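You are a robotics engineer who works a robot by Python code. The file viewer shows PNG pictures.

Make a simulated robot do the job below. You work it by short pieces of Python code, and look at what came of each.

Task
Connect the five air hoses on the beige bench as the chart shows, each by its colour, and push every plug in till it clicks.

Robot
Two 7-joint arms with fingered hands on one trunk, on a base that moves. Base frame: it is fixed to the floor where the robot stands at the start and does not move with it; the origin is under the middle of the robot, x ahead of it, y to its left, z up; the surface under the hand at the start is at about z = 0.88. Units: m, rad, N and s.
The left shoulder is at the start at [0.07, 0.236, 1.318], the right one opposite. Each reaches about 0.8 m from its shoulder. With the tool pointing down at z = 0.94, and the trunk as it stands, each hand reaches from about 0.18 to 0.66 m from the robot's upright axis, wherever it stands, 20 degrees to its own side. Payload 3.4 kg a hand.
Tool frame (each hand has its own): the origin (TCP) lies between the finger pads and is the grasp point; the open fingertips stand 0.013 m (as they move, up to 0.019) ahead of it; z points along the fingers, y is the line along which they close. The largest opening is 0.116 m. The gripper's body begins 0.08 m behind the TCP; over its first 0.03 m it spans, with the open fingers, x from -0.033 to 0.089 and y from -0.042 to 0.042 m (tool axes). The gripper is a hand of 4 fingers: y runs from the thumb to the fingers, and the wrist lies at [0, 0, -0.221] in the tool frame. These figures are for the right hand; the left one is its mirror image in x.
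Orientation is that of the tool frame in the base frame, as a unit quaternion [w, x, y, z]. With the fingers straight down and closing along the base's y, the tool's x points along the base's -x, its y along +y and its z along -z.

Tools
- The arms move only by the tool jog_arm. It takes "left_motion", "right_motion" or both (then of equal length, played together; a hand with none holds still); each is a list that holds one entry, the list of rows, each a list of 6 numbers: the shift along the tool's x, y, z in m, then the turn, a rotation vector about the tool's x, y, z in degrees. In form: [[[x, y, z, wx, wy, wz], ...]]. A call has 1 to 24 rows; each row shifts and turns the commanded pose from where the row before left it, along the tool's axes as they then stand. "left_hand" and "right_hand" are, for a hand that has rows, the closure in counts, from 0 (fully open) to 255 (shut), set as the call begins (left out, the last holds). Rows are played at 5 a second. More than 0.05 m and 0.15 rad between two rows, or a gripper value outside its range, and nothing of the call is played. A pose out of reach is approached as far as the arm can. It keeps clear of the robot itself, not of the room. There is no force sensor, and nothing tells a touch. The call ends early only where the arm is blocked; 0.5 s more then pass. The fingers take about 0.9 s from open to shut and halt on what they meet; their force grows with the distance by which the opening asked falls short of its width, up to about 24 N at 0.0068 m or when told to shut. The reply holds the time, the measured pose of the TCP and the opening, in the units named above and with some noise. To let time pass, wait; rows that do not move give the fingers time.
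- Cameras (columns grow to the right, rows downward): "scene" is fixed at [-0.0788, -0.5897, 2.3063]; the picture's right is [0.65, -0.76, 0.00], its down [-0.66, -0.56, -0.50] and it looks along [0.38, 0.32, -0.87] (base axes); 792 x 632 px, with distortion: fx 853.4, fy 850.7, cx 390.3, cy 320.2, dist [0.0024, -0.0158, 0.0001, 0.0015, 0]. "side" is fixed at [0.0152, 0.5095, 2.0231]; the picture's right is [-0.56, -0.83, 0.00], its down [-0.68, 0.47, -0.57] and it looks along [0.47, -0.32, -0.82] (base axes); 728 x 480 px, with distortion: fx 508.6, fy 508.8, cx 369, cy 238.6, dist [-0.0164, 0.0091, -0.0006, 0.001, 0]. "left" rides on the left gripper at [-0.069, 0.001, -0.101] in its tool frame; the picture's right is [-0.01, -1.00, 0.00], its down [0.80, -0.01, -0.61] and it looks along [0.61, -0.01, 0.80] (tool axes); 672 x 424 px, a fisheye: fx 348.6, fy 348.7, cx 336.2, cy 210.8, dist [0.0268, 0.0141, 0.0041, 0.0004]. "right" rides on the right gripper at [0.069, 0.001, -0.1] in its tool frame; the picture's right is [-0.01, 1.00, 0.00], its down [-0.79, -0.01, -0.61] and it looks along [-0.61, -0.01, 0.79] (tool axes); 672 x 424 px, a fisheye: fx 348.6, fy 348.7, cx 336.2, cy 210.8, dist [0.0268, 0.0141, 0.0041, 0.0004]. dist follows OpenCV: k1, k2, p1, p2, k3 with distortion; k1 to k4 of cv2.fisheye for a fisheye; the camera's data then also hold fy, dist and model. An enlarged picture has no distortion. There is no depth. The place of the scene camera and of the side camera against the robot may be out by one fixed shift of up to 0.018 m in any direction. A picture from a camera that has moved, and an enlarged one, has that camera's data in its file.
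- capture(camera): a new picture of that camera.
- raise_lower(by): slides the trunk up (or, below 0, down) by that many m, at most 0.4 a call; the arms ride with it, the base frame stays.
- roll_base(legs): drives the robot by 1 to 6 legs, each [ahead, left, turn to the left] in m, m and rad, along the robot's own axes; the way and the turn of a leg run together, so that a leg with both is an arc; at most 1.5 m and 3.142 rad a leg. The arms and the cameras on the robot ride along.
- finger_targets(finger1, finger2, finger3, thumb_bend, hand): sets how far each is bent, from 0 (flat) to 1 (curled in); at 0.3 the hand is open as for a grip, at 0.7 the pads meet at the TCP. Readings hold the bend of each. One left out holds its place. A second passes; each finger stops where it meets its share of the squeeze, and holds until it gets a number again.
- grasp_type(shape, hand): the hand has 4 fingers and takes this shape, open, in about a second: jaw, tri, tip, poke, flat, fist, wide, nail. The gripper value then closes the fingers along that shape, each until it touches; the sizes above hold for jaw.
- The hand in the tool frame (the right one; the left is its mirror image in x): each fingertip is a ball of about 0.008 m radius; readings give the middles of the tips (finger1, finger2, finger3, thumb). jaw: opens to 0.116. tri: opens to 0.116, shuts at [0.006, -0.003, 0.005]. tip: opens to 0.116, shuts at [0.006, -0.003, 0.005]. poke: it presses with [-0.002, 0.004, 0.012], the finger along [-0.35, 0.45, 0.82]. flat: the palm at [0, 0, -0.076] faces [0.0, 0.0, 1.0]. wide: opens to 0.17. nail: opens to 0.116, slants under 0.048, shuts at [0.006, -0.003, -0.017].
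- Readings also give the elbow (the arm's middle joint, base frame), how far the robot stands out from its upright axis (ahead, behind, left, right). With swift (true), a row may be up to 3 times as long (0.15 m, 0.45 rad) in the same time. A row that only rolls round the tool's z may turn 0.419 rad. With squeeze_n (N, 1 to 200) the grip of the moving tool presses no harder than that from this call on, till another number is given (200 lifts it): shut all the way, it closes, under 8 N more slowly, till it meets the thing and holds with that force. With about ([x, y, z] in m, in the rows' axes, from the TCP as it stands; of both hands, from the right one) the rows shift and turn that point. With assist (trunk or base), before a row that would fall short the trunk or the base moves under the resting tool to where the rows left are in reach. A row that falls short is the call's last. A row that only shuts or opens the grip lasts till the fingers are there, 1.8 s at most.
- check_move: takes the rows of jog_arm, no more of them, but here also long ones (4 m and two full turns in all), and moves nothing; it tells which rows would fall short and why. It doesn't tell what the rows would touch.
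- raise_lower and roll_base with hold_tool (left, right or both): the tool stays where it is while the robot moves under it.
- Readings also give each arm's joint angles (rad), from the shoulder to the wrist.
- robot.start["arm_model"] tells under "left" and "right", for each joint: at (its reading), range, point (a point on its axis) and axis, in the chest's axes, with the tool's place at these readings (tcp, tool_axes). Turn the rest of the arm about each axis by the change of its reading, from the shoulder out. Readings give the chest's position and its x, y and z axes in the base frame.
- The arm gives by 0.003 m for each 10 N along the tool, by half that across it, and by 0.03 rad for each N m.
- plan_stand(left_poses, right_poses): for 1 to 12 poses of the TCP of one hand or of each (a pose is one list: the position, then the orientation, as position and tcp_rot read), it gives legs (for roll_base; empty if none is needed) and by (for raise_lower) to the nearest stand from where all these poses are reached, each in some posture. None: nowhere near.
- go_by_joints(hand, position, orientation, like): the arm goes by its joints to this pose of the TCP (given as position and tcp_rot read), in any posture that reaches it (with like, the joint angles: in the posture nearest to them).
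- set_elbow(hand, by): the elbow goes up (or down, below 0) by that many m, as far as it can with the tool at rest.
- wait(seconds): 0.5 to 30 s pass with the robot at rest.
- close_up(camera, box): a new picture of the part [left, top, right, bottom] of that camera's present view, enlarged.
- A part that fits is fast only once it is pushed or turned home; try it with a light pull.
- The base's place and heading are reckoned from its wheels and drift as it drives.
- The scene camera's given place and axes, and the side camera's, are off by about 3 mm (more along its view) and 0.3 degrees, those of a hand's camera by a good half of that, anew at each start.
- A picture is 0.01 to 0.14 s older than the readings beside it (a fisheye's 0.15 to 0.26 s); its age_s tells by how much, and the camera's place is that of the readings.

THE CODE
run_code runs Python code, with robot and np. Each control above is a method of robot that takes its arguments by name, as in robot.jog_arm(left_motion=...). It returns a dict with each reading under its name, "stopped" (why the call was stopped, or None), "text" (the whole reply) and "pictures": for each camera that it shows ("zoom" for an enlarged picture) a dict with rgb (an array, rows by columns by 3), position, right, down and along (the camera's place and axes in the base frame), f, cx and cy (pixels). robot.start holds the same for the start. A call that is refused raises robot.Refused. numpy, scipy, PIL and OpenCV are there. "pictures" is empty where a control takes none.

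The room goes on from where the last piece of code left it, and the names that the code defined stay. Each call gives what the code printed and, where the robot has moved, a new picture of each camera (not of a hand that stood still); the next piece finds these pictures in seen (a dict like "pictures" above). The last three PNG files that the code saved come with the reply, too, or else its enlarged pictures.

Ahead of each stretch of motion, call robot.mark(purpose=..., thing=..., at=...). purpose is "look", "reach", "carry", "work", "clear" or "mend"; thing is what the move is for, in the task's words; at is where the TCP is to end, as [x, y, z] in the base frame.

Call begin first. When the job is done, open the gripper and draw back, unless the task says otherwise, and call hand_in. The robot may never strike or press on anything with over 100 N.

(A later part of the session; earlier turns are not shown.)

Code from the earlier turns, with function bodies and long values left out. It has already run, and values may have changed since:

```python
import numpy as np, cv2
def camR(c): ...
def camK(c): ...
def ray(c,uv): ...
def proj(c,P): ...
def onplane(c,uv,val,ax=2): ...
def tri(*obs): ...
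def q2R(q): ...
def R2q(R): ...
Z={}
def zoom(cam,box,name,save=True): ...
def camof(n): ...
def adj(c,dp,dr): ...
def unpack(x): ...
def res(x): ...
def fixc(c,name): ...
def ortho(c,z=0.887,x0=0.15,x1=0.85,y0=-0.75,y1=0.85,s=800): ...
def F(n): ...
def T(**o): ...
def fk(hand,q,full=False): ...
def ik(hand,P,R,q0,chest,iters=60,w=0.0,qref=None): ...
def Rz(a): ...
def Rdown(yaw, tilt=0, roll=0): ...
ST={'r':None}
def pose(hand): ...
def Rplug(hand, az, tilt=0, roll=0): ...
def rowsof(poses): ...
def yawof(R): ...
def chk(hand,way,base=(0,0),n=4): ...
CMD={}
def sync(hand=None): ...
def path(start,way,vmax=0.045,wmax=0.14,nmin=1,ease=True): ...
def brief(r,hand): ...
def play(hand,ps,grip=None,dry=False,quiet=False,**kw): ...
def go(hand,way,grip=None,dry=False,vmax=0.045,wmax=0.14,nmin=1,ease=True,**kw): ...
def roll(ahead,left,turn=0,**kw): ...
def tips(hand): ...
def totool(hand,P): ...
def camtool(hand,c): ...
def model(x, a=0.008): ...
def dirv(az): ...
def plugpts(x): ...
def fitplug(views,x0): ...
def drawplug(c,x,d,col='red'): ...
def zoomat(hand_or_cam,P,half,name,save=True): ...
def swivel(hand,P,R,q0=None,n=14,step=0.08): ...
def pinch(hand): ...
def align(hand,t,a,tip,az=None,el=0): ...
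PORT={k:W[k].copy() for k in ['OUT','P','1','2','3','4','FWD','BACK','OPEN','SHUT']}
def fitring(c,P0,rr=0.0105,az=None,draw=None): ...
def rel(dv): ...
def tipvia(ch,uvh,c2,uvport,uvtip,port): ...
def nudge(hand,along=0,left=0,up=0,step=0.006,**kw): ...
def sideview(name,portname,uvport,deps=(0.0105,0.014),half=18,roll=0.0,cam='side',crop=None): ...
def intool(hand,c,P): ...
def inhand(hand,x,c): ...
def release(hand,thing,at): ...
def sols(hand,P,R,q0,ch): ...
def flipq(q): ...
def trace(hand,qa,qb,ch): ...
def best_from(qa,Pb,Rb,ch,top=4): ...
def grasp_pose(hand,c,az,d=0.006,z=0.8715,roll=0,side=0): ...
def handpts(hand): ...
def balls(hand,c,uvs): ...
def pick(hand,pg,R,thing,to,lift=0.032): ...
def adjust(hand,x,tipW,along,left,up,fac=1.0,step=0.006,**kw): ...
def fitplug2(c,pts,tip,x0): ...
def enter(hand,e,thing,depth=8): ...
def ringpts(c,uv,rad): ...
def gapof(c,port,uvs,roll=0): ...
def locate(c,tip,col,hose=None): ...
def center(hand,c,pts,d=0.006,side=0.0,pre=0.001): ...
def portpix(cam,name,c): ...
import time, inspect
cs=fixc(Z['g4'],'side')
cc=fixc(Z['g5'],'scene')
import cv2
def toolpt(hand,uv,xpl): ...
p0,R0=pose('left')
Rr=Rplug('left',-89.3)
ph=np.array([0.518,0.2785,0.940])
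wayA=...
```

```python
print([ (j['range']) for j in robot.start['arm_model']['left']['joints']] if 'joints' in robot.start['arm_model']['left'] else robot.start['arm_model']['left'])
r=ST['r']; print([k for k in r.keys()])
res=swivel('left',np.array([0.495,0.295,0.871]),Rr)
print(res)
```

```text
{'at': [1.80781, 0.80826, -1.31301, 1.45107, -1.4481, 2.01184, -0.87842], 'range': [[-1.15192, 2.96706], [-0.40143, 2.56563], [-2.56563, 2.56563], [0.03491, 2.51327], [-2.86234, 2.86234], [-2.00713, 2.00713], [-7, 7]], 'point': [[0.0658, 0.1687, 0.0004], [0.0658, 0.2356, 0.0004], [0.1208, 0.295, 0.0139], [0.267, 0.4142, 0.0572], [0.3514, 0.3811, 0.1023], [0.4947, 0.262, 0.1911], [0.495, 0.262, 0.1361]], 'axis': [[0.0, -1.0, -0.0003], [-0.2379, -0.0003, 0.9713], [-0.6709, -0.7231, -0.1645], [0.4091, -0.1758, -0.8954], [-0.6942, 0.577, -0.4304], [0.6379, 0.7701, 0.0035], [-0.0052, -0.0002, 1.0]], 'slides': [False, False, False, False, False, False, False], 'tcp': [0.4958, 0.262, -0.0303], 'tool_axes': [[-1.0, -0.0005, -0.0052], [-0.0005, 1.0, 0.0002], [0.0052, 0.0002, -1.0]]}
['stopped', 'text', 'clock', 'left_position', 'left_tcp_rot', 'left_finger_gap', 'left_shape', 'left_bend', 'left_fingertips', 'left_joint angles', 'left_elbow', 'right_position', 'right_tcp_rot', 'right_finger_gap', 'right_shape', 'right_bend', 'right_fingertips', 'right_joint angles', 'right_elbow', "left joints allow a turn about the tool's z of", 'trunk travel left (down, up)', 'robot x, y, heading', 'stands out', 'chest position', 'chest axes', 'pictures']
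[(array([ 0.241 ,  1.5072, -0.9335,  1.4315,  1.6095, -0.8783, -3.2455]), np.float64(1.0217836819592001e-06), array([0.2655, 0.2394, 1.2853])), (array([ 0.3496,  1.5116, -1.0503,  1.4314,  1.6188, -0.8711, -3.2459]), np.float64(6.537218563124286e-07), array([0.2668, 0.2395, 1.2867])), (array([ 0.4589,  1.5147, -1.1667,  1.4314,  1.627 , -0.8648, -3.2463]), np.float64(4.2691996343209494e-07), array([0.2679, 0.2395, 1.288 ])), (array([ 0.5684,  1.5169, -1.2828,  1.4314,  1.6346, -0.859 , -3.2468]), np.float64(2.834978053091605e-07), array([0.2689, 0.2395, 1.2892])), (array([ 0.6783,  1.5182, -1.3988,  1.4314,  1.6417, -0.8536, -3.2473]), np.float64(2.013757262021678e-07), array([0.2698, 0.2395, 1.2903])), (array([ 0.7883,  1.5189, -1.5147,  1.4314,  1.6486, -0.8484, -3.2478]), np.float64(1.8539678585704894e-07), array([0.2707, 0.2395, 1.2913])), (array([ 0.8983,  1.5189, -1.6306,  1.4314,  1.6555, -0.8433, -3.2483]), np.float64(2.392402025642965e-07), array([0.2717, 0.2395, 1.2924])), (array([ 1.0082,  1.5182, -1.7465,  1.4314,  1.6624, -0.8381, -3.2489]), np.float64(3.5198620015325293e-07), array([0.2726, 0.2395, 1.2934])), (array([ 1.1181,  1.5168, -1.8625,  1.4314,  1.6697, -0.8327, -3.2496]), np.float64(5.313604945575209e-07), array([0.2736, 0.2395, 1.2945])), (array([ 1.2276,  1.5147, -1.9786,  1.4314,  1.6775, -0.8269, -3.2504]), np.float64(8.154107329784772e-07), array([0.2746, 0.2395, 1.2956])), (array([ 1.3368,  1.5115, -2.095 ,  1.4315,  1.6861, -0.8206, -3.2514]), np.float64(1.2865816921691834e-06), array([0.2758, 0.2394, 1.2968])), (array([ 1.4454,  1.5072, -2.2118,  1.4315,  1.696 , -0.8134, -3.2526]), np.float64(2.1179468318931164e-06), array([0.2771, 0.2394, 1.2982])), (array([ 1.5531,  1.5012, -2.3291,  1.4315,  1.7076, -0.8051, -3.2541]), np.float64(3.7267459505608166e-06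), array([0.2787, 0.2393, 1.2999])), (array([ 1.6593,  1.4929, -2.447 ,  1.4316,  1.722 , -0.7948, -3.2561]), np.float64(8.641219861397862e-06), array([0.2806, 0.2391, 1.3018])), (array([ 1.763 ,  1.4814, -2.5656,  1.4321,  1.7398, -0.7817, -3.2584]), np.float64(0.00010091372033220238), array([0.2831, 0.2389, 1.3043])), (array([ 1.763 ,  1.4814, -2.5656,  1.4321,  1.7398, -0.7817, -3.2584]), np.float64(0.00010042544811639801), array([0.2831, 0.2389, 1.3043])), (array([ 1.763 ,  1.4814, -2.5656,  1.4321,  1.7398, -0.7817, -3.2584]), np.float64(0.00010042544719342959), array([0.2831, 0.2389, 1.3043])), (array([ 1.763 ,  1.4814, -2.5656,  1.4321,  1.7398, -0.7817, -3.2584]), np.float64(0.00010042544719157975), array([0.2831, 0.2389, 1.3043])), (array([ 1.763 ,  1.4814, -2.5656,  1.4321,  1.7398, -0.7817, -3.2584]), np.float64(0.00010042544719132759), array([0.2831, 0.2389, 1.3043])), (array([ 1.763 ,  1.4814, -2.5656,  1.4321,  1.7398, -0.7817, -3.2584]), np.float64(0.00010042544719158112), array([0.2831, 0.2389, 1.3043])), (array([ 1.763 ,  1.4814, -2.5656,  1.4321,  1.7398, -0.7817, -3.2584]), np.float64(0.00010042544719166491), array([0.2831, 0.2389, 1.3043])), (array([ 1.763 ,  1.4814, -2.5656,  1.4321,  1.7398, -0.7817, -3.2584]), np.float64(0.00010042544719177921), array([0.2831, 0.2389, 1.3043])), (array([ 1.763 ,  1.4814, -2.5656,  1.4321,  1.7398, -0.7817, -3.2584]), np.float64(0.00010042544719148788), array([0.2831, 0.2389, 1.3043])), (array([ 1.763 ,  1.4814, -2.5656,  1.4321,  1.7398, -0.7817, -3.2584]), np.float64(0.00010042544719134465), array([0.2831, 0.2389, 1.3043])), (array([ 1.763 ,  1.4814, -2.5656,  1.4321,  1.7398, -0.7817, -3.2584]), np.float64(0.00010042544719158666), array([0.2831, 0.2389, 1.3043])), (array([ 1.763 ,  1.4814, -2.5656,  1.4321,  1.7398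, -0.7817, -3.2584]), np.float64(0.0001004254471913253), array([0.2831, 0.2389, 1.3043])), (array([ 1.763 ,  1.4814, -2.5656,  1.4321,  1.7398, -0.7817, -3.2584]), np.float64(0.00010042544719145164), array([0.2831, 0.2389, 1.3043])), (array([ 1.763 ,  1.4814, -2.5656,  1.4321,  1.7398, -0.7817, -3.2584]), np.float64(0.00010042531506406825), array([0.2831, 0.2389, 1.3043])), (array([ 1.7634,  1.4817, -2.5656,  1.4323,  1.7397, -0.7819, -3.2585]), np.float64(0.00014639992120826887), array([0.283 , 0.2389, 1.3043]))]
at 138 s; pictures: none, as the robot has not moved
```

```python
r=ST['r']
print(r["left joints allow a turn about the tool's z of"], r['left_joint angles'], r['trunk travel left (down, up)'], r['chest position'], r['stands out'])
print(r['text'][:1500])
q0=np.array(r['left_joint angles']); ch=np.array(r['chest position'])
Pp=np.array([0.495,0.295,0.871])
for dy in (0,0.05,0.1,0.15):
  for az in (-89.3,-80,-95):
    q=np.array([0.8,1.4,-1.5,1.43,1.65,-0.85,-3.0])
    out=ik('left',Pp,Rplug('left',az),q,ch+[0,dy,0])
    print(dy,az,out)
```

```text
[2.967, -2.967] [1.361, -0.281, -1.948, 1.286, 1.393, -1.213, 0.04] [-0.824, 0.116] [0.1733, -0.2677, 1.3189] [0.393, 0.263, 0.298, 0.549]
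clock: 137.6
left_position: [0.5144, -0.4181, 0.923]
left_tcp_rot: [0.0, 0.999, -0.021, 0.029]
left_finger_gap: 0.0001
left_shape: nail
left_bend: [0.75, 0.76, 0.76, 0.55]
left_fingertips: [[-0.0191, 0.0086, -0.017], [0.0188, 0.0063, -0.0174], [0.0197, -0.0079, -0.0173], [-0.0189, -0.0068, -0.0175]]
left_joint angles: [1.361, -0.281, -1.948, 1.286, 1.393, -1.213, 0.04]
left_elbow: [0.4883, -0.1337, 1.2549]
right_position: [0.4407, -0.7143, 1.0995]
right_tcp_rot: [-0.001, -0.256, 0.967, -0.002]
right_finger_gap: 0.0218
right_shape: nail
right_bend: [0.67, 0.67, 0.67, 0.48]
right_fingertips: [[0.0188, 0.0183, -0.0171], [-0.0187, 0.0189, -0.0173], [-0.0189, -0.0189, -0.0169], [0.0184, -0.0191, -0.0166]]
right_joint angles: [1.007, 2.126, -1.164, 2.304, -1.417, 1.318, 1.272]
right_elbow: [0.1435, -0.7491, 1.3932]
left joints allow a turn about the tool's z of: [2.967, -2.967]
trunk travel left (down, up): [-0.824, 0.116]
robot x, y, heading: [0.1737, -0.2658, -0.001]
stands out: [0.393, 0.263, 0.298, 0.549]
chest position: [0.1733, -0.2677, 1.3189]
chest axes: [[1.0, -0.0005, -0.0024], [0.0005, 1.0, 0.0022], [0.0024, -0.0022, 1.0]]
0 -89.3 (array([ 0.7854,  1.5207, -1.5113,  1.4325,  1.6455, -0.8512, -3.2469]), np.float64(7.673945391296666e-05), array([0.2702, 0.2396, 1.2908]))
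0 -80 (array([ 0.7862,  1.5208, -1.5121,  1.4326,  1.6456, -0.851 , -3.0845]), np.float64(6.326898479251307e-05), array([0.2702, 0.2396, 1.2908]))
0 -95 (array([ 0.7848,  1.5205, -1.5106,  1.4322,  1.6459, -0.8512, -3.3467]), np.float64(1.947470361978942e-06), array([0.2702, 0.2396, 1.2908]))
0.05 -89.3 (array([ 0.7985,  1.5392, -1.526 ,  1.6183,  1.5   , -0.8492, -3.0241]), np.float64(1.81437766680619e-05), array([0.2667, 0.2903, 1.2944]))
0.05 -80 (array([ 0.7992,  1.5393, -1.5268,  1.6184,  1.5   , -0.8491, -2.8617]), np.float64(4.2983243503751266e-05), array([0.2666, 0.2903, 1.2944]))
0.05 -95 (array([ 0.798 ,  1.5392, -1.5255,  1.6182,  1.5   , -0.8492, -3.1237]), np.float64(2.0015666319413955e-05), array([0.2667, 0.2903, 1.2944]))
0.1 -89.3 (array([ 0.8084,  1.5272, -1.5361,  1.7692,  1.3607, -0.872 , -2.8111]), np.float64(1.4731499931889702e-06), array([0.2691, 0.3399, 1.2922]))
0.1 -80 (array([ 0.8085,  1.5272, -1.5363,  1.7692,  1.3606, -0.8719, -2.6487]), np.float64(3.88333148705201e-06), array([0.2691, 0.3399, 1.2922]))
0.1 -95 (array([ 0.8083,  1.5271, -1.5359,  1.7691,  1.3607, -0.872 , -2.9106]), np.float64(5.935051991990644e-07), array([0.2691, 0.3399, 1.2922]))
0.15 -89.3 (array([ 0.8148,  1.4861, -1.5421,  1.8904,  1.2343, -0.9165, -2.611 ]), np.float64(0.00010631905299019379), array([0.2773, 0.388 , 1.2846]))
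0.15 -80 (array([ 0.8144,  1.4862, -1.5416,  1.8906,  1.2344, -0.9165, -2.4488]), np.float64(0.00018142279046473182), array([0.2773, 0.388 , 1.2846]))
0.15 -95 (array([ 0.815 ,  1.486 , -1.5422,  1.8903,  1.2343, -0.9165, -2.7105]), np.float64(8.40424517677672e-05), array([0.2773, 0.388 , 1.2846]))
at 138 s; pictures: none, as the robot has not moved
```

```python
release('left','blue hose at BACK',[0.512,-0.40,1.02])
p0,R0=pose('left')
go('left',[(p0+[0,0,0.03],R0),(np.array([0.512,-0.40,1.02]),Rplug('left',-3))],grip=190)
robot.mark(purpose="reach", thing="red plug by the easel", at=[0.518,0.2785,0.94])
roll(0,0.10)
sync('left'); sync('right')
print(pose('left'))
wayA=[(np.array([0.52,-0.02,1.05]),Rplug('left',-40)),(np.array([0.512,0.23,1.02]),Rplug('left',-85)),(ph+[-0.003,0,0.035],Rr),(ph,Rr)]
print(go('left',wayA,grip=145,dry=True))
a=zoomat('side',np.array([0.545,0.28,0.89]),40,'g4')
b=zoomat('scene',PORT['BACK'],40,'g5')
```

```text
gap 0.0234
left t 139.9 stopped None p [ 0.5125 -0.4019  1.0202] err mm [ 0.5 -1.9  0.2] rot err [ 0.11 -0.    0.02] gap 0.0294
   q [1.527, -0.157, -1.763, 1.487, 1.541, -1.381, 0.026] elbow [0.5041, -0.0985, 1.2985] chest [0.1723, -0.2675, 1.3182]
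base [0.1722, -0.1665, -0.003] stopped None L [0.5117, -0.3037, 1.0211] R [0.4388, -0.6161, 1.0981]
(array([ 0.5117, -0.3037,  1.0211]), array([[ 0.9984, -0.056 , -0.0038],
       [-0.0559, -0.9984,  0.0061],
       [-0.0042, -0.0059, -1.    ]]))
16 rows: every row is in reach
every row is in reach
left fingertips at the last pose, as now bent (base frame): [[0.493, 0.299, 0.954], [0.494, 0.261, 0.954], [0.54, 0.261, 0.954], [0.539, 0.299, 0.954]]
at 142 s; pictures: scene, right, left, side, g4.png, g5.png
```

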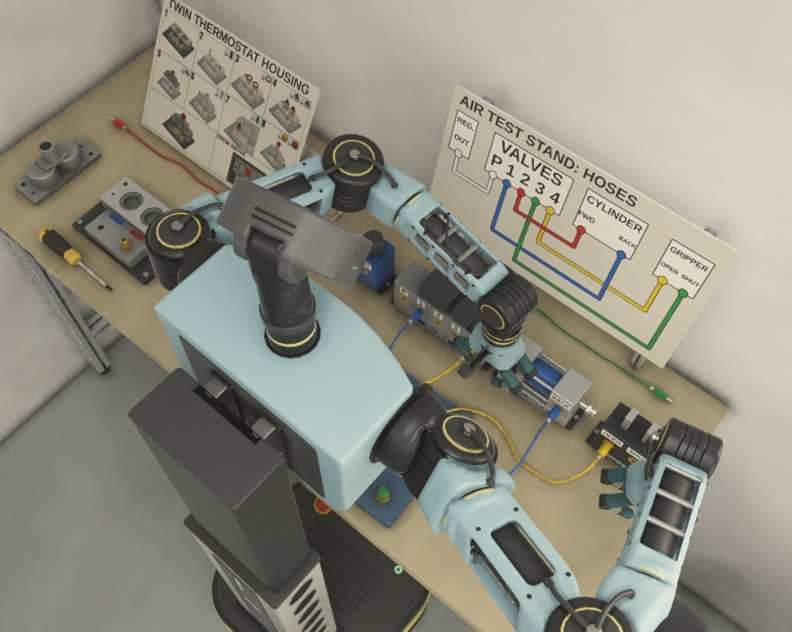

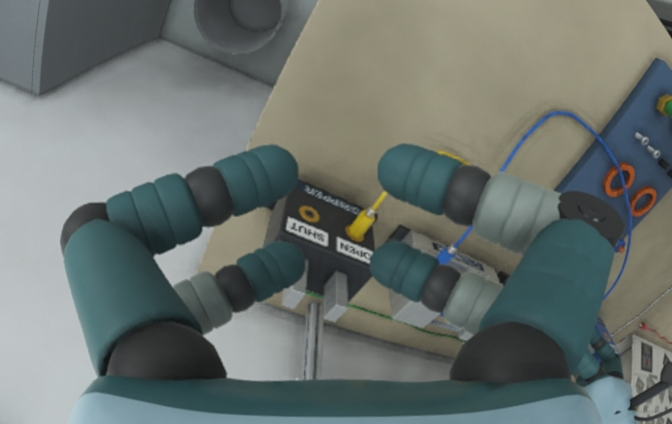

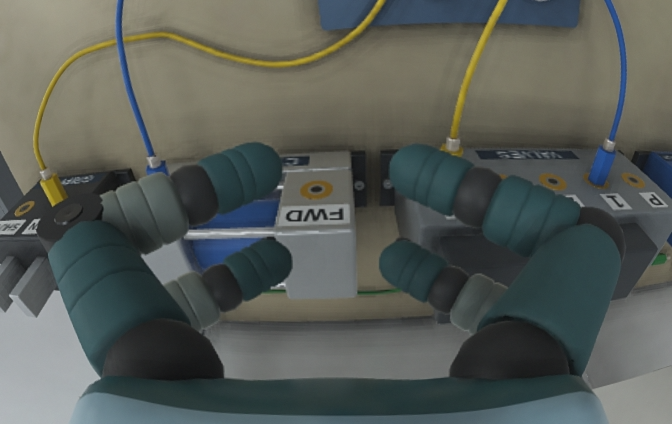

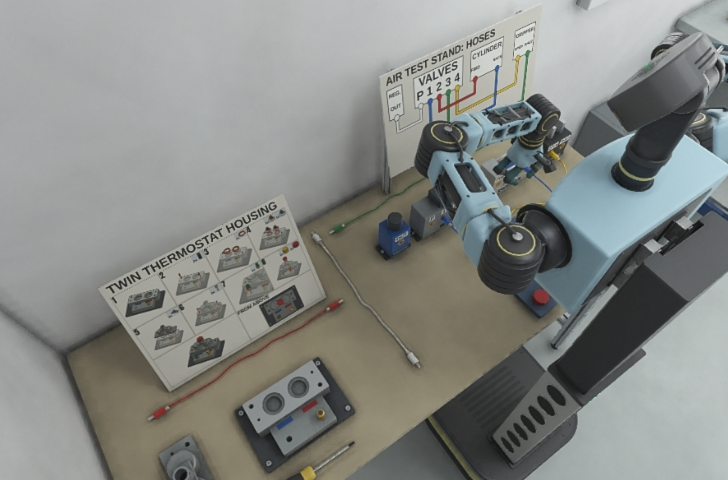

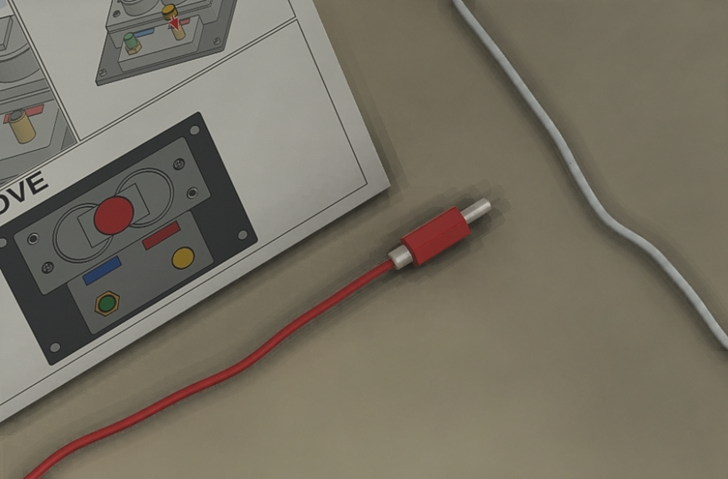

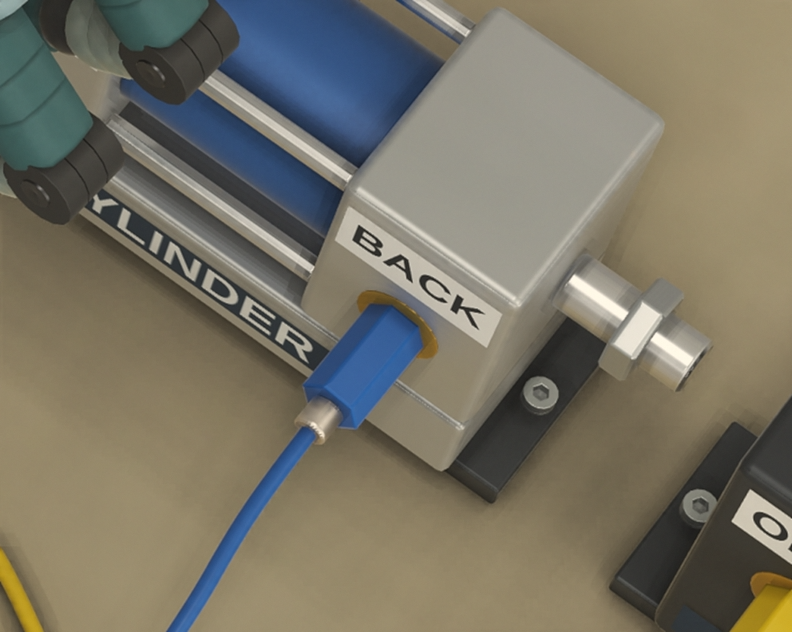

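```python
c=zoom('left',[275,150,355,230],'g1')
print('FWD seen', onplane(c,(336,336),0.5673,0))
go('left',wayA,grip=145)
time.sleep(0.6)
c=zoom('left',[216,120,456,360],'g2')
b=zoomat('side',np.array([0.53,0.28,0.92]),50,'g4')
```

```text
FWD seen [ 0.5673 -0.3195  0.9347]
left t 145.8 stopped None p [0.518  0.2822 0.9374] err mm [ 0.   3.7 -2.6] rot err [-0.4  -0.08  0.11] gap 0.0498
   q [1.484, 1.606, -1.997, 1.899, 1.401, -1.084, -2.793] elbow [0.2562, 0.3448, 1.3026] chest [0.17, -0.1656, 1.3172]
at 146 s; pictures: scene, right, left, side, g1.png, g2.png, g4.png
```

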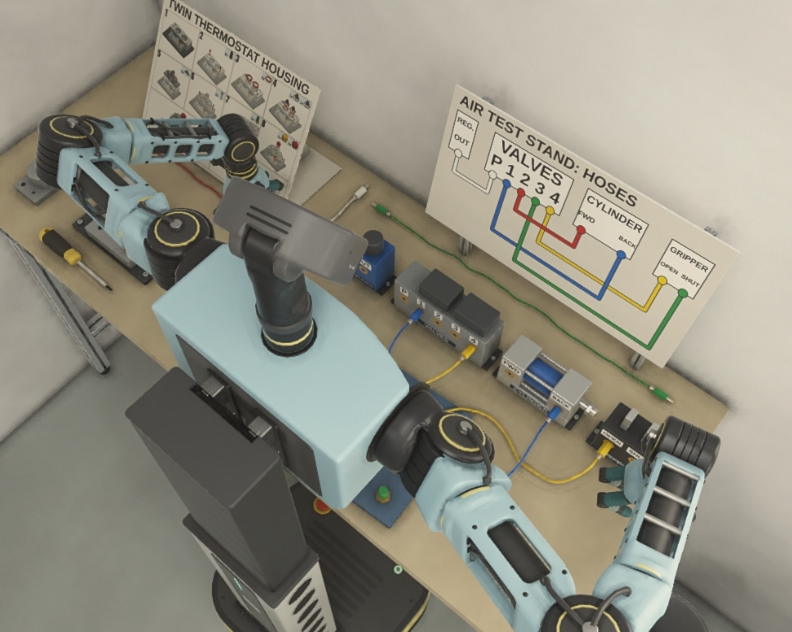

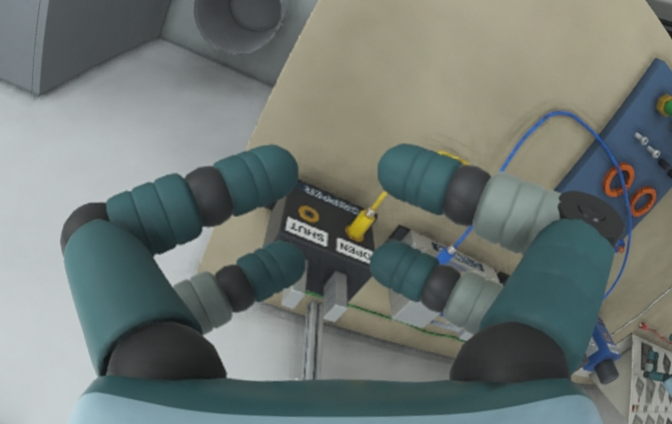

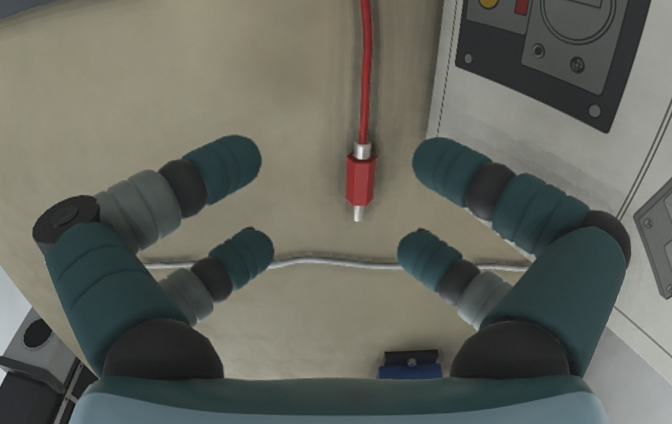

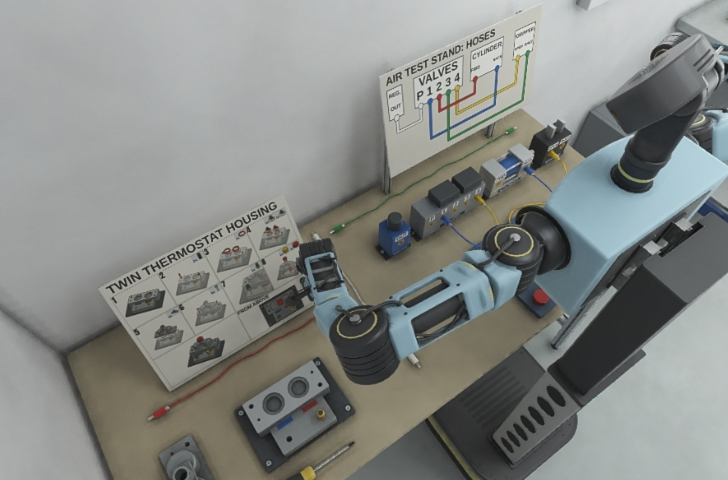

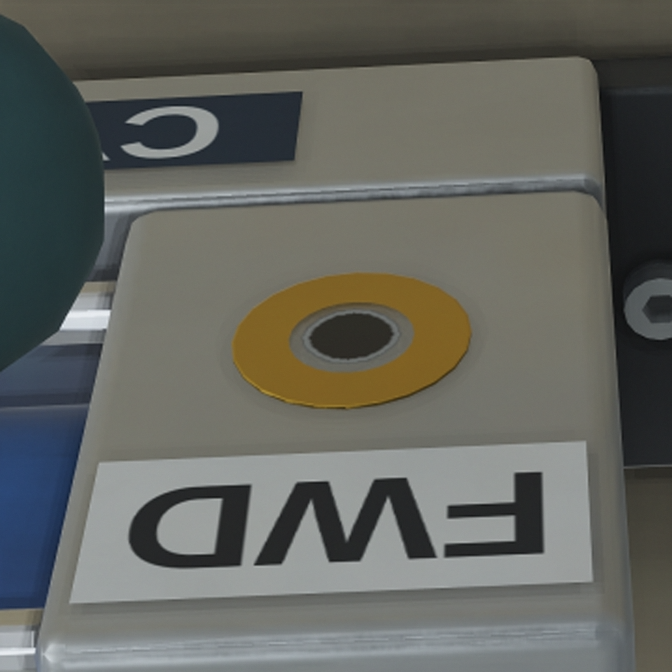

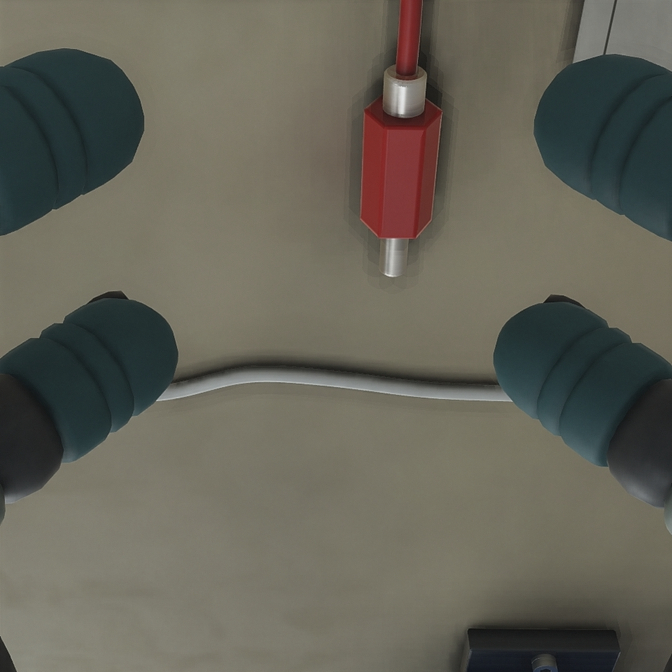

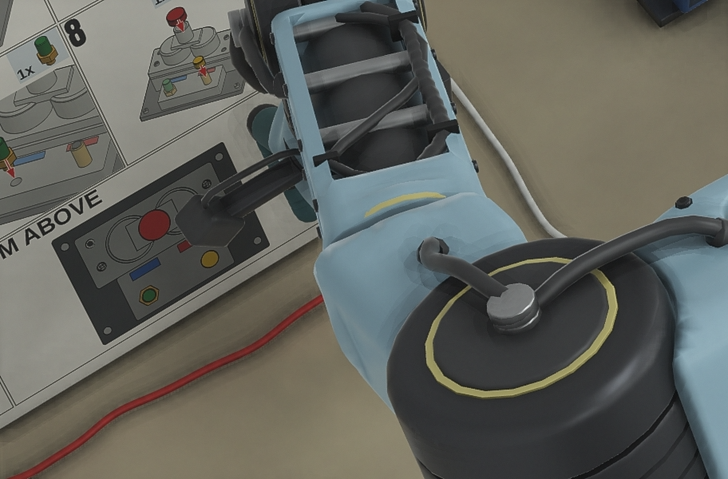

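```python
r=ST['r']; print(r['left_fingertips'], pose('left')[0]); print(tips('left'))
for uv,x in [((237,160),-0.019),((182,188),-0.019),((70,210),-0.029),((33,230),-0.019),((437,162),-0.019),((490,190),-0.019),((632,245),-0.019),((620,220),-0.019)]: print(uv,toolpt('left',uv,x))
c=Z['g2']
pts=dict(rl=(364,109),rr=(442,111),rtl=(386,126),rtr=(425,127),fl=(361,222),ftl=(378,238),ftr=(416,238),fr=(433,222))
pg,R=center('left',c,pts,d=0.006,side=0); print(pg)
cl=seen['left']
print('easel edge',onplane(c,(572,60),0.881),onplane(c,(581,0),0.881), onplane(c,(579,58),0.884))
```

```text
[[-0.0191, 0.0304, -0.0121], [0.0186, 0.0303, -0.0114], [0.0193, -0.0299, -0.0117], [-0.0192, -0.0302, -0.0122]] [0.518  0.2822 0.9374]
[[0.4873 0.301  0.9493]
 [0.4879 0.2633 0.9489]
 [0.5482 0.2634 0.9493]
 [0.5479 0.3019 0.9495]]
(237, 160) [-0.019   0.03   -0.0105]
(182, 188) [-0.019   0.0423 -0.0256]
(70, 210) [-0.029   0.0606 -0.049 ]
(33, 230) [-0.019   0.0835 -0.0453]
(437, 162) [-0.019  -0.0303 -0.0106]
(490, 190) [-0.019  -0.0422 -0.0254]
(632, 245) [-0.019  -0.0777 -0.0493]
(620, 220) [-0.019  -0.0813 -0.0387]
plug [0.5318 0.2544 0.8844] ypr [-89.3932  -1.6794   0.8147] res 1.4
size [ 0.0265 -0.0127  0.0518] plane [ 0.0255 -0.0125  0.0502]
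shift [-0.012  -0.013   0.0655]
[0.5309 0.2907 0.8745]
easel edge [0.5633 0.2772 0.881 ] [0.5628 0.289  0.881 ] [0.5637 0.279  0.884 ]
at 146 s; pictures: none, as the robot has not moved
```

```python
p0,R0=pose('left')
go('left',[(np.array([0.491,0.2755,0.930]),Rr)],grip=25,nmin=4)
time.sleep(0.5)
r=robot.capture(camera='left'); cl=r['pictures']['left']
ST_r=ST['r']; print(ST_r['left_fingertips']); print(tips('left'))
```

```text
left t 147.9 stopped None p [0.4888 0.2775 0.9281] err mm [-2.2  2.  -1.9] rot err [-0.16 -0.    0.27] gap 0.1022
   q [1.443, 1.679, -2.011, 1.984, 1.337, -1.047, -2.761] elbow [0.2338, 0.3462, 1.3071] chest [0.1701, -0.1656, 1.3172]
[[-0.0187, 0.0596, 0.0038], [0.0196, 0.0597, 0.0041], [0.018, -0.0598, 0.0042], [-0.0185, -0.0594, 0.0039]]
[[0.4289 0.2952 0.9242]
 [0.4294 0.2569 0.9241]
 [0.5489 0.2605 0.9239]
 [0.5479 0.297  0.9241]]
at 148 s; pictures: scene, left, side
```

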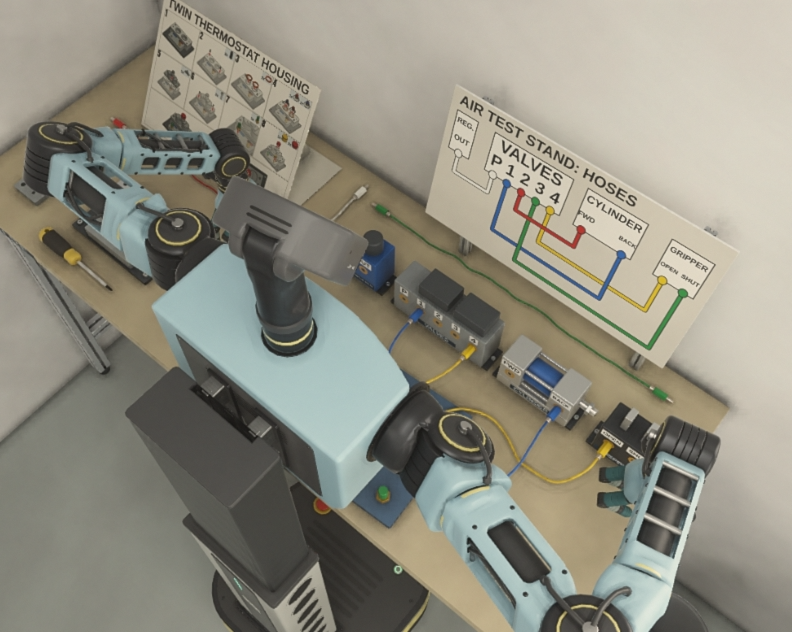

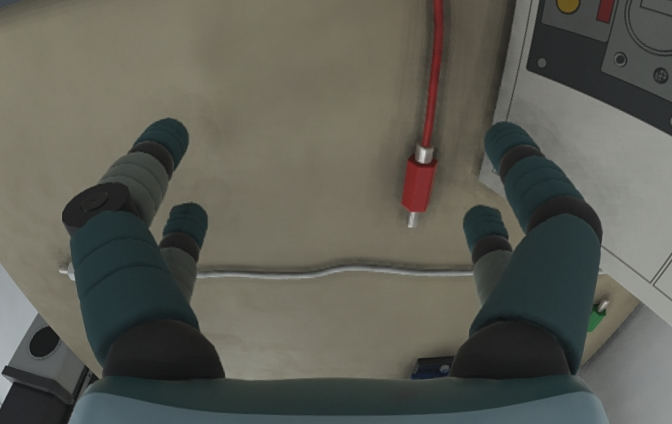

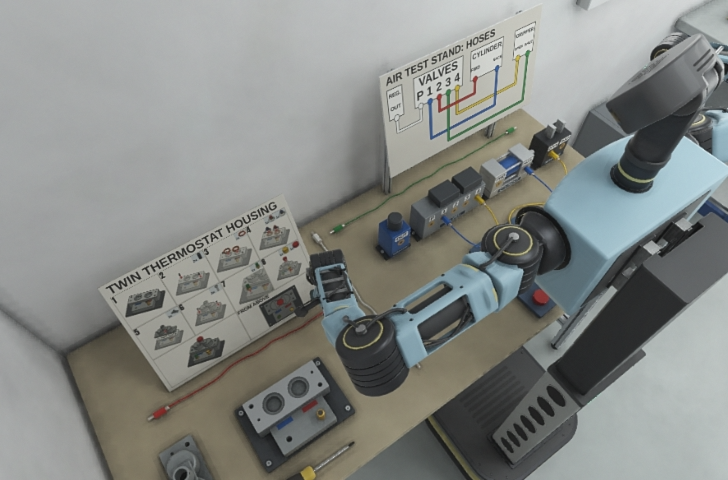

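```python
print('plug', onplane(cl,(420,183),0.889), 'easel corner', onplane(cl,(479,180),0.881), toolpt('left',(602,232),-0.019))
pc,Rc=CMD['left']
robot.mark(purpose="work", thing="red plug: slide it clear of the easel", at=[0.449,0.2745,0.8935])
d1=np.array([0.0015,-0.003,-0.0343])
go('left',[(pc+d1*[1,1,0.4],Rc),(pc+d1,Rc)],vmax=0.012)
print(tips('left'))
go('left',[(pc+d1+[-0.043,0,0],Rc)],vmax=0.011)
time.sleep(0.5)
c=zoom('left',[330,100,530,300],'g2')
print(tips('left'))
```

```text
plug [0.5308 0.2575 0.889 ] easel corner [0.565  0.2555 0.881 ] [-0.019  -0.0701 -0.0438]
left t 149.2 stopped None p [0.4905 0.273  0.893 ] err mm [-2.   0.5 -2.7] rot err [-0.24 -0.08  0.11] gap 0.1022
   q [1.379, 1.59, -2.058, 1.913, 1.314, -0.932, -2.721] elbow [0.2551, 0.3443, 1.2991] chest [0.1702, -0.1656, 1.3172]
[[0.4306 0.2908 0.889 ]
 [0.4311 0.2525 0.8889]
 [0.5506 0.2558 0.889 ]
 [0.5496 0.2923 0.8891]]
left t 150.7 stopped None p [0.448  0.2732 0.8922] err mm [-1.5  0.7 -3.5] rot err [-0.16 -0.16  0.11] gap 0.1026
   q [1.332, 1.721, -2.065, 2.033, 1.229, -0.906, -2.705] elbow [0.2216, 0.3405, 1.3056] chest [0.1699, -0.1657, 1.3172]
[[0.3882 0.291  0.8882]
 [0.3886 0.2527 0.888 ]
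 [0.5081 0.256  0.8882]
 [0.5071 0.2925 0.8884]]
at 151 s; pictures: scene, left, side, g2.png
```

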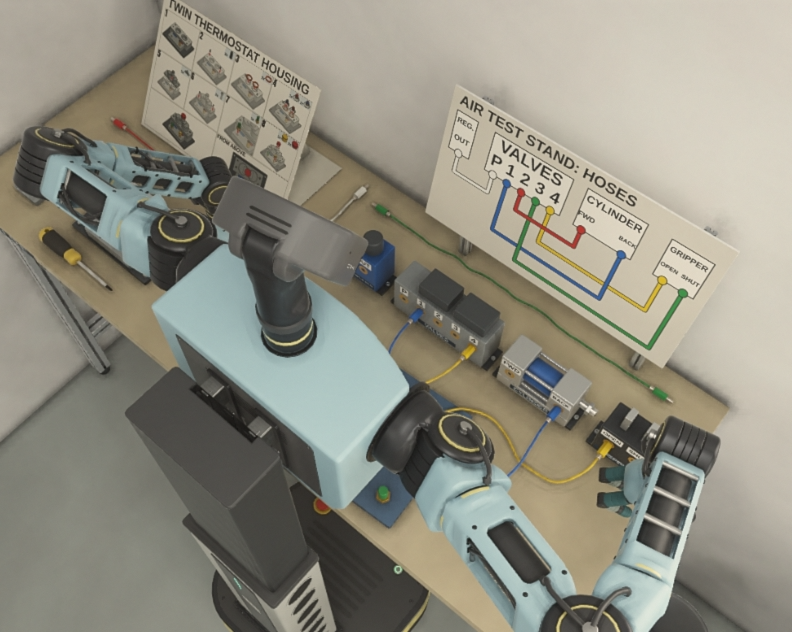

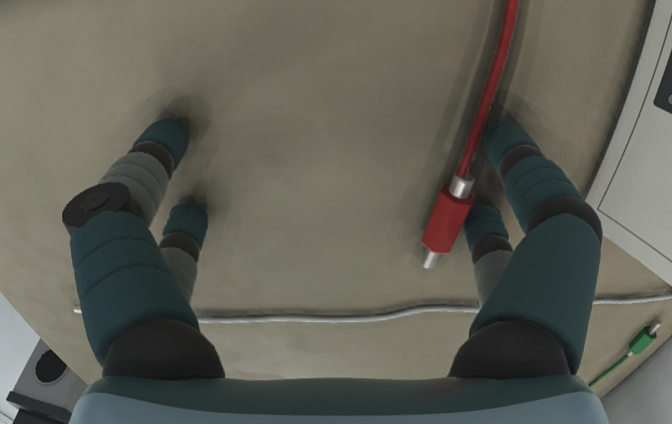

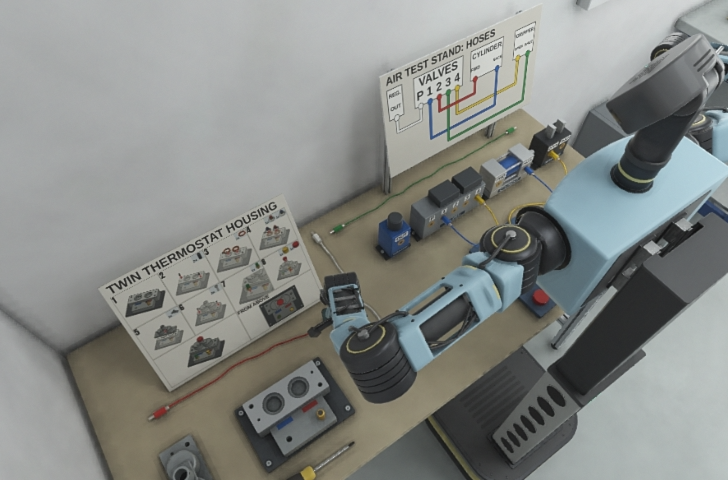

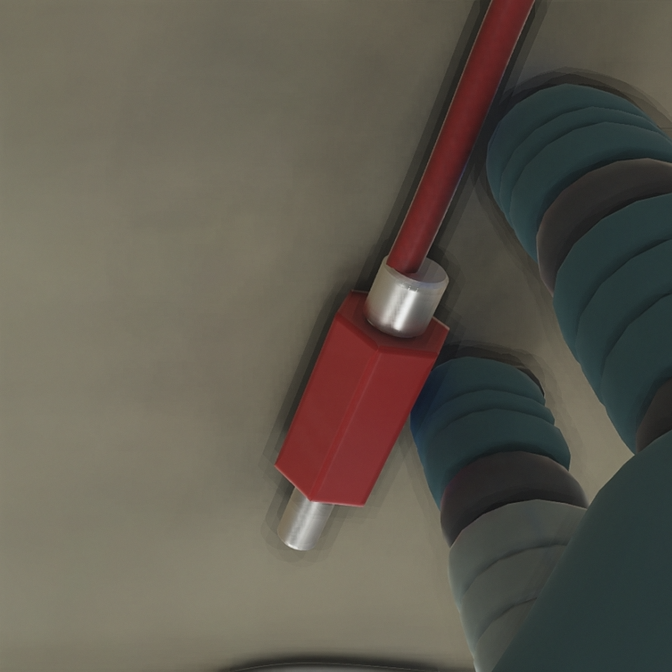

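```python
pts=dict(rl=(335,316),rr=(449,328),rtl=(379,347),rtr=(434,351),fl=(276,465),ftl=(311,501),ftr=(363,505))
pg,R=center('left',Z['g2'],pts,d=0.006,side=0); print(pg, np.degrees(np.arctan2(R[1,0],R[0,0])))
for uv in [(408,262),(460,130),(510,0)]: print(onplane(Z['g2'],uv,0.884))
pc,Rc=CMD['left']
pg0=pg.copy(); pg0[2]=0.8715
print(go('left',[(pc+[0.01,0.003,0.02],Rc),(pg0+[0,0,0.034],R),(pg0,R)],dry=True))
```

```text
plug [0.495  0.2543 0.8842] ypr [-97.154   -1.1735   0.053 ] res 2.6
size [ 0.0182 -0.0457  0.0076] plane [ 0.0168 -0.0449  0.0058]
shift [-0.0203 -0.0483  0.0212]
[0.4975 0.2934 0.8745] -89.30000000000001
[0.4965 0.2761 0.884 ]
[0.498  0.2934 0.884 ]
[0.4991 0.3079 0.884 ]
3 rows: every row is in reach
every row is in reach
left fingertips at the last pose, as now bent (base frame): [[0.436, 0.312, 0.864], [0.436, 0.274, 0.864], [0.556, 0.276, 0.864], [0.556, 0.314, 0.864]]
at 151 s; pictures: scene, side
```

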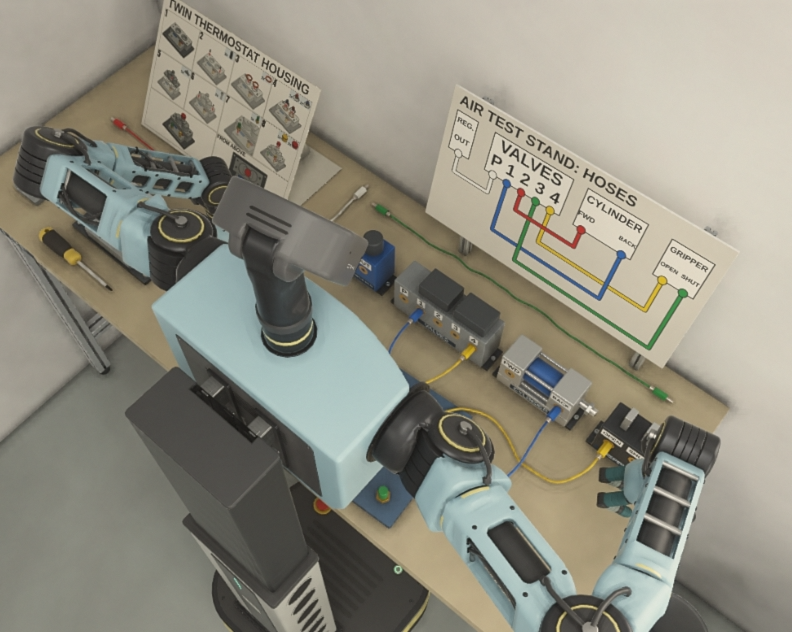

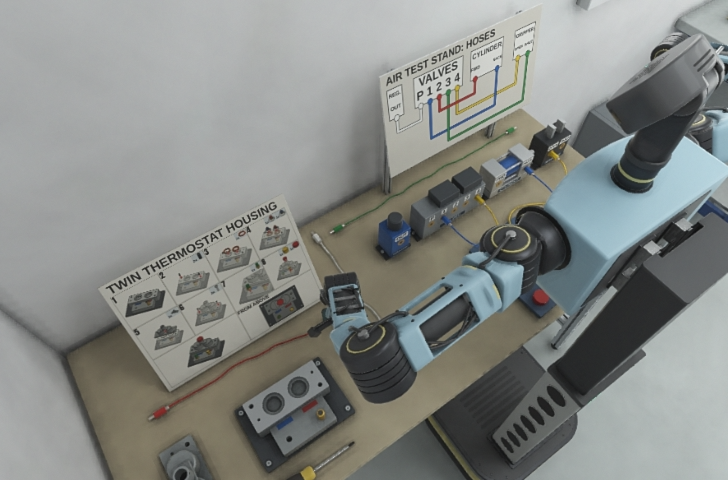

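```python
pb,Rb=grasp_pose('left',np.array([0.4952,0.2543,0.886]),-94.5,d=0.006)
print(pb)
robot.mark(purpose="reach", thing="red plug", at=list(map(float,pb)))
pc,Rc=CMD['left']
print(go('left',[(pc+[0.012,0.004,0.022],Rc),(pb+[0,0,0.036],Rb),(pb,Rb)],dry=True))
go('left',[(pc+[0.012,0.004,0.022],Rc)],nmin=2)
go('left',[(pb+[0.0015,-0.0007,0.037],Rb)],grip=207,nmin=4)
time.sleep(0.7)
c=zoom('left',[255,150,415,310],'g2')
```

```text
[0.4982 0.2922 0.8715]
3 rows: every row is in reach
every row is in reach
left fingertips at the last pose, as now bent (base frame): [[0.438, 0.317, 0.864], [0.435, 0.279, 0.864], [0.555, 0.27, 0.864], [0.558, 0.308, 0.864]]
left t 151.7 stopped None p [0.4586 0.2772 0.9144] err mm [-2.9  0.7 -3.3] rot err [-0.24 -0.08  0.11] gap 0.1026
   q [1.354, 1.749, -2.002, 2.046, 1.283, -0.984, -2.751] elbow [0.2163, 0.3453, 1.313] chest [0.1699, -0.1656, 1.3172]
left t 153.2 stopped None p [0.4979 0.2926 0.9067] err mm [-1.8  1.1 -1.8] rot err [-0.08 -0.08  0.37] gap 0.0248
   q [1.353, 1.613, -1.979, 1.874, 1.37, -0.97, -2.89] elbow [0.2529, 0.3451, 1.303] chest [0.1701, -0.1655, 1.3172]
at 153 s; pictures: scene, left, side, g2.png
```

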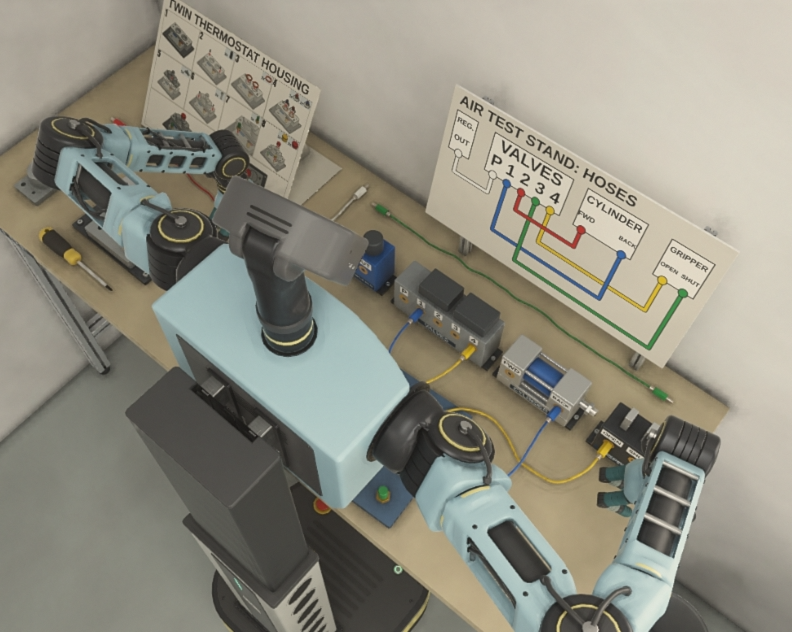

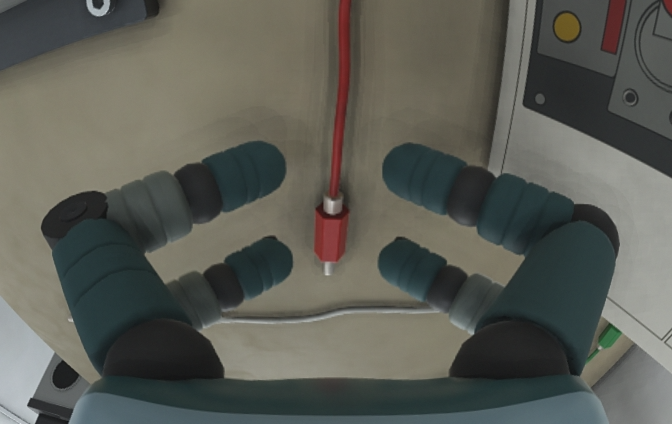

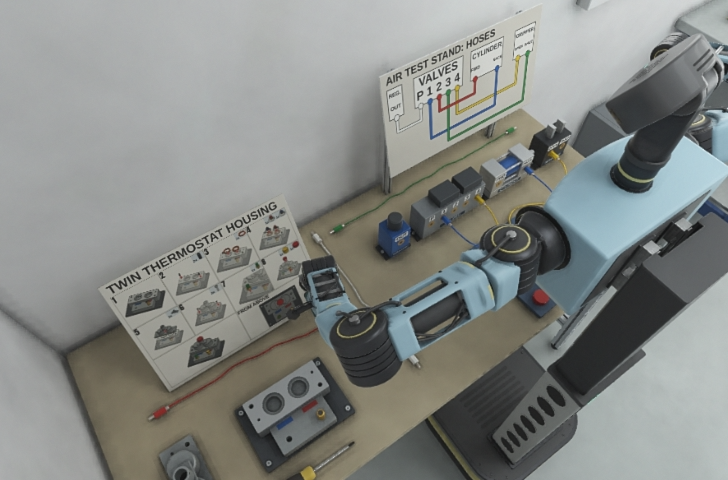

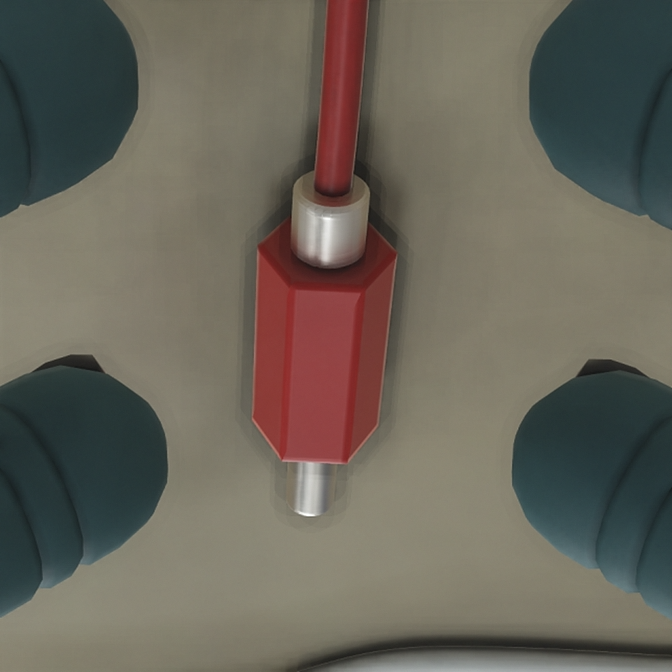

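```python
pts=dict(rl=(258,248),rr=(397,253),rtl=(290,289),rtr=(361,291),fl=(252,420),ftl=(283,461),ftr=(346,463),fr=(378,423))
pg,R=center('left',Z['g2'],pts,d=0.006,side=0); print(pg, CMD['left'][0], pose('left')[0])
print(go('left',[(pg,R)],dry=True))
```

```text
plug [0.4935 0.2562 0.886 ] ypr [-96.8512   1.1225  -0.3227] res 1.3
size [0.0355 0.0021 0.0197] plane [0.0355 0.0021 0.0196]
shift [-0.0025  0.0008  0.0342]
[0.499  0.294  0.8743] [0.4997 0.2915 0.9085] [0.4979 0.2926 0.9067]
1 rows: every row is in reach
every row is in reach
left fingertips at the last pose, as now bent (base frame): [[0.478, 0.316, 0.888], [0.475, 0.278, 0.889], [0.517, 0.275, 0.889], [0.518, 0.313, 0.889]]
at 153 s; pictures: scene, side
```

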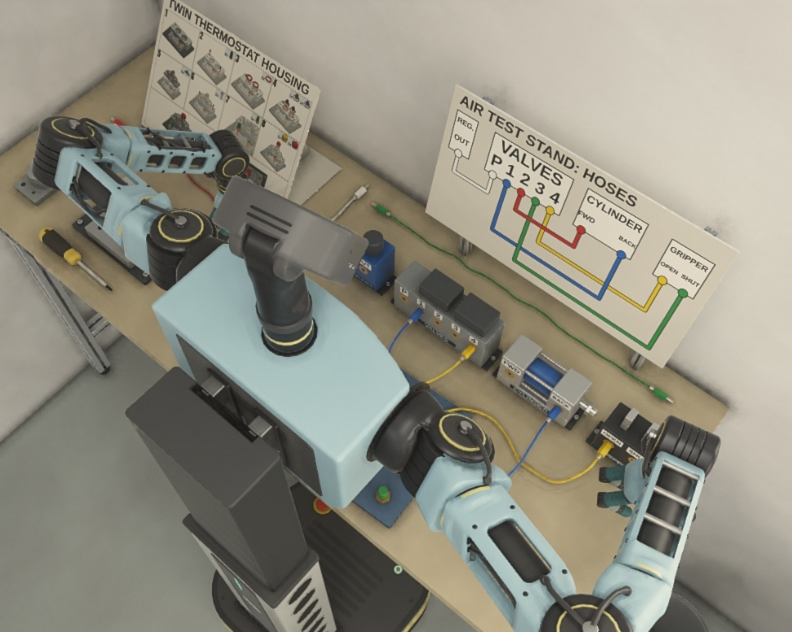

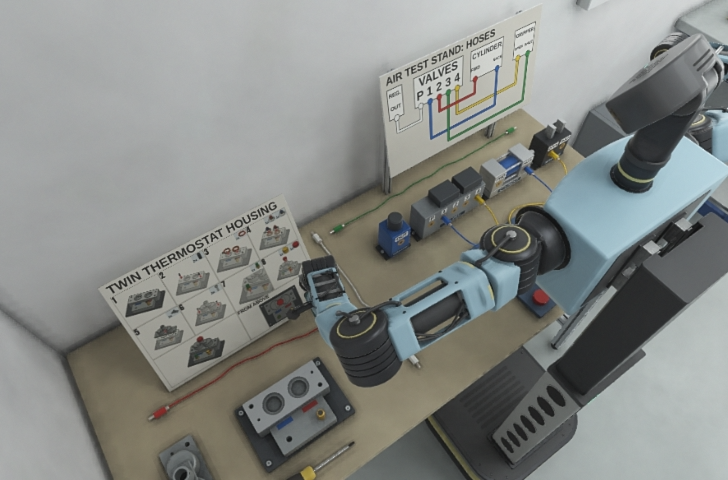

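```python
c=pick('left',pg+[0,0,-0.0005],R,'red plug to FWD',[0.505,-0.317,0.925])
```

```text
left t 154.4 stopped None p [0.4969 0.2941 0.8722] err mm [-2.1  0.1 -1.6] rot err [-0.09 -0.24  0.45] gap 0.0217
   q [1.286, 1.531, -2.018, 1.784, 1.37, -0.86, -2.88] elbow [0.2718, 0.342, 1.294] chest [0.1697, -0.166, 1.3173]
shut [[-0.0194, 0.0101, -0.0177], [0.0196, 0.0089, -0.0181], [0.0191, -0.0085, -0.0174], [-0.0186, -0.0071, -0.0175]]
left t 156.7 stopped None p [0.4974 0.295  0.9015] err mm [-1.6  1.  -4.3] rot err [-0.09 -0.24  0.37] gap 0.0002
   q [1.321, 1.607, -1.96, 1.862, 1.37, -0.955, -2.896] elbow [0.2551, 0.3437, 1.3017] chest [0.1701, -0.1655, 1.3172]
[[-0.0184, 0.0074, -0.0167], [0.0188, 0.008, -0.0163], [0.0196, -0.007, -0.0155], [-0.0193, -0.0061, -0.0155]]
at 157 s; pictures: scene, left, side, g3.png
```

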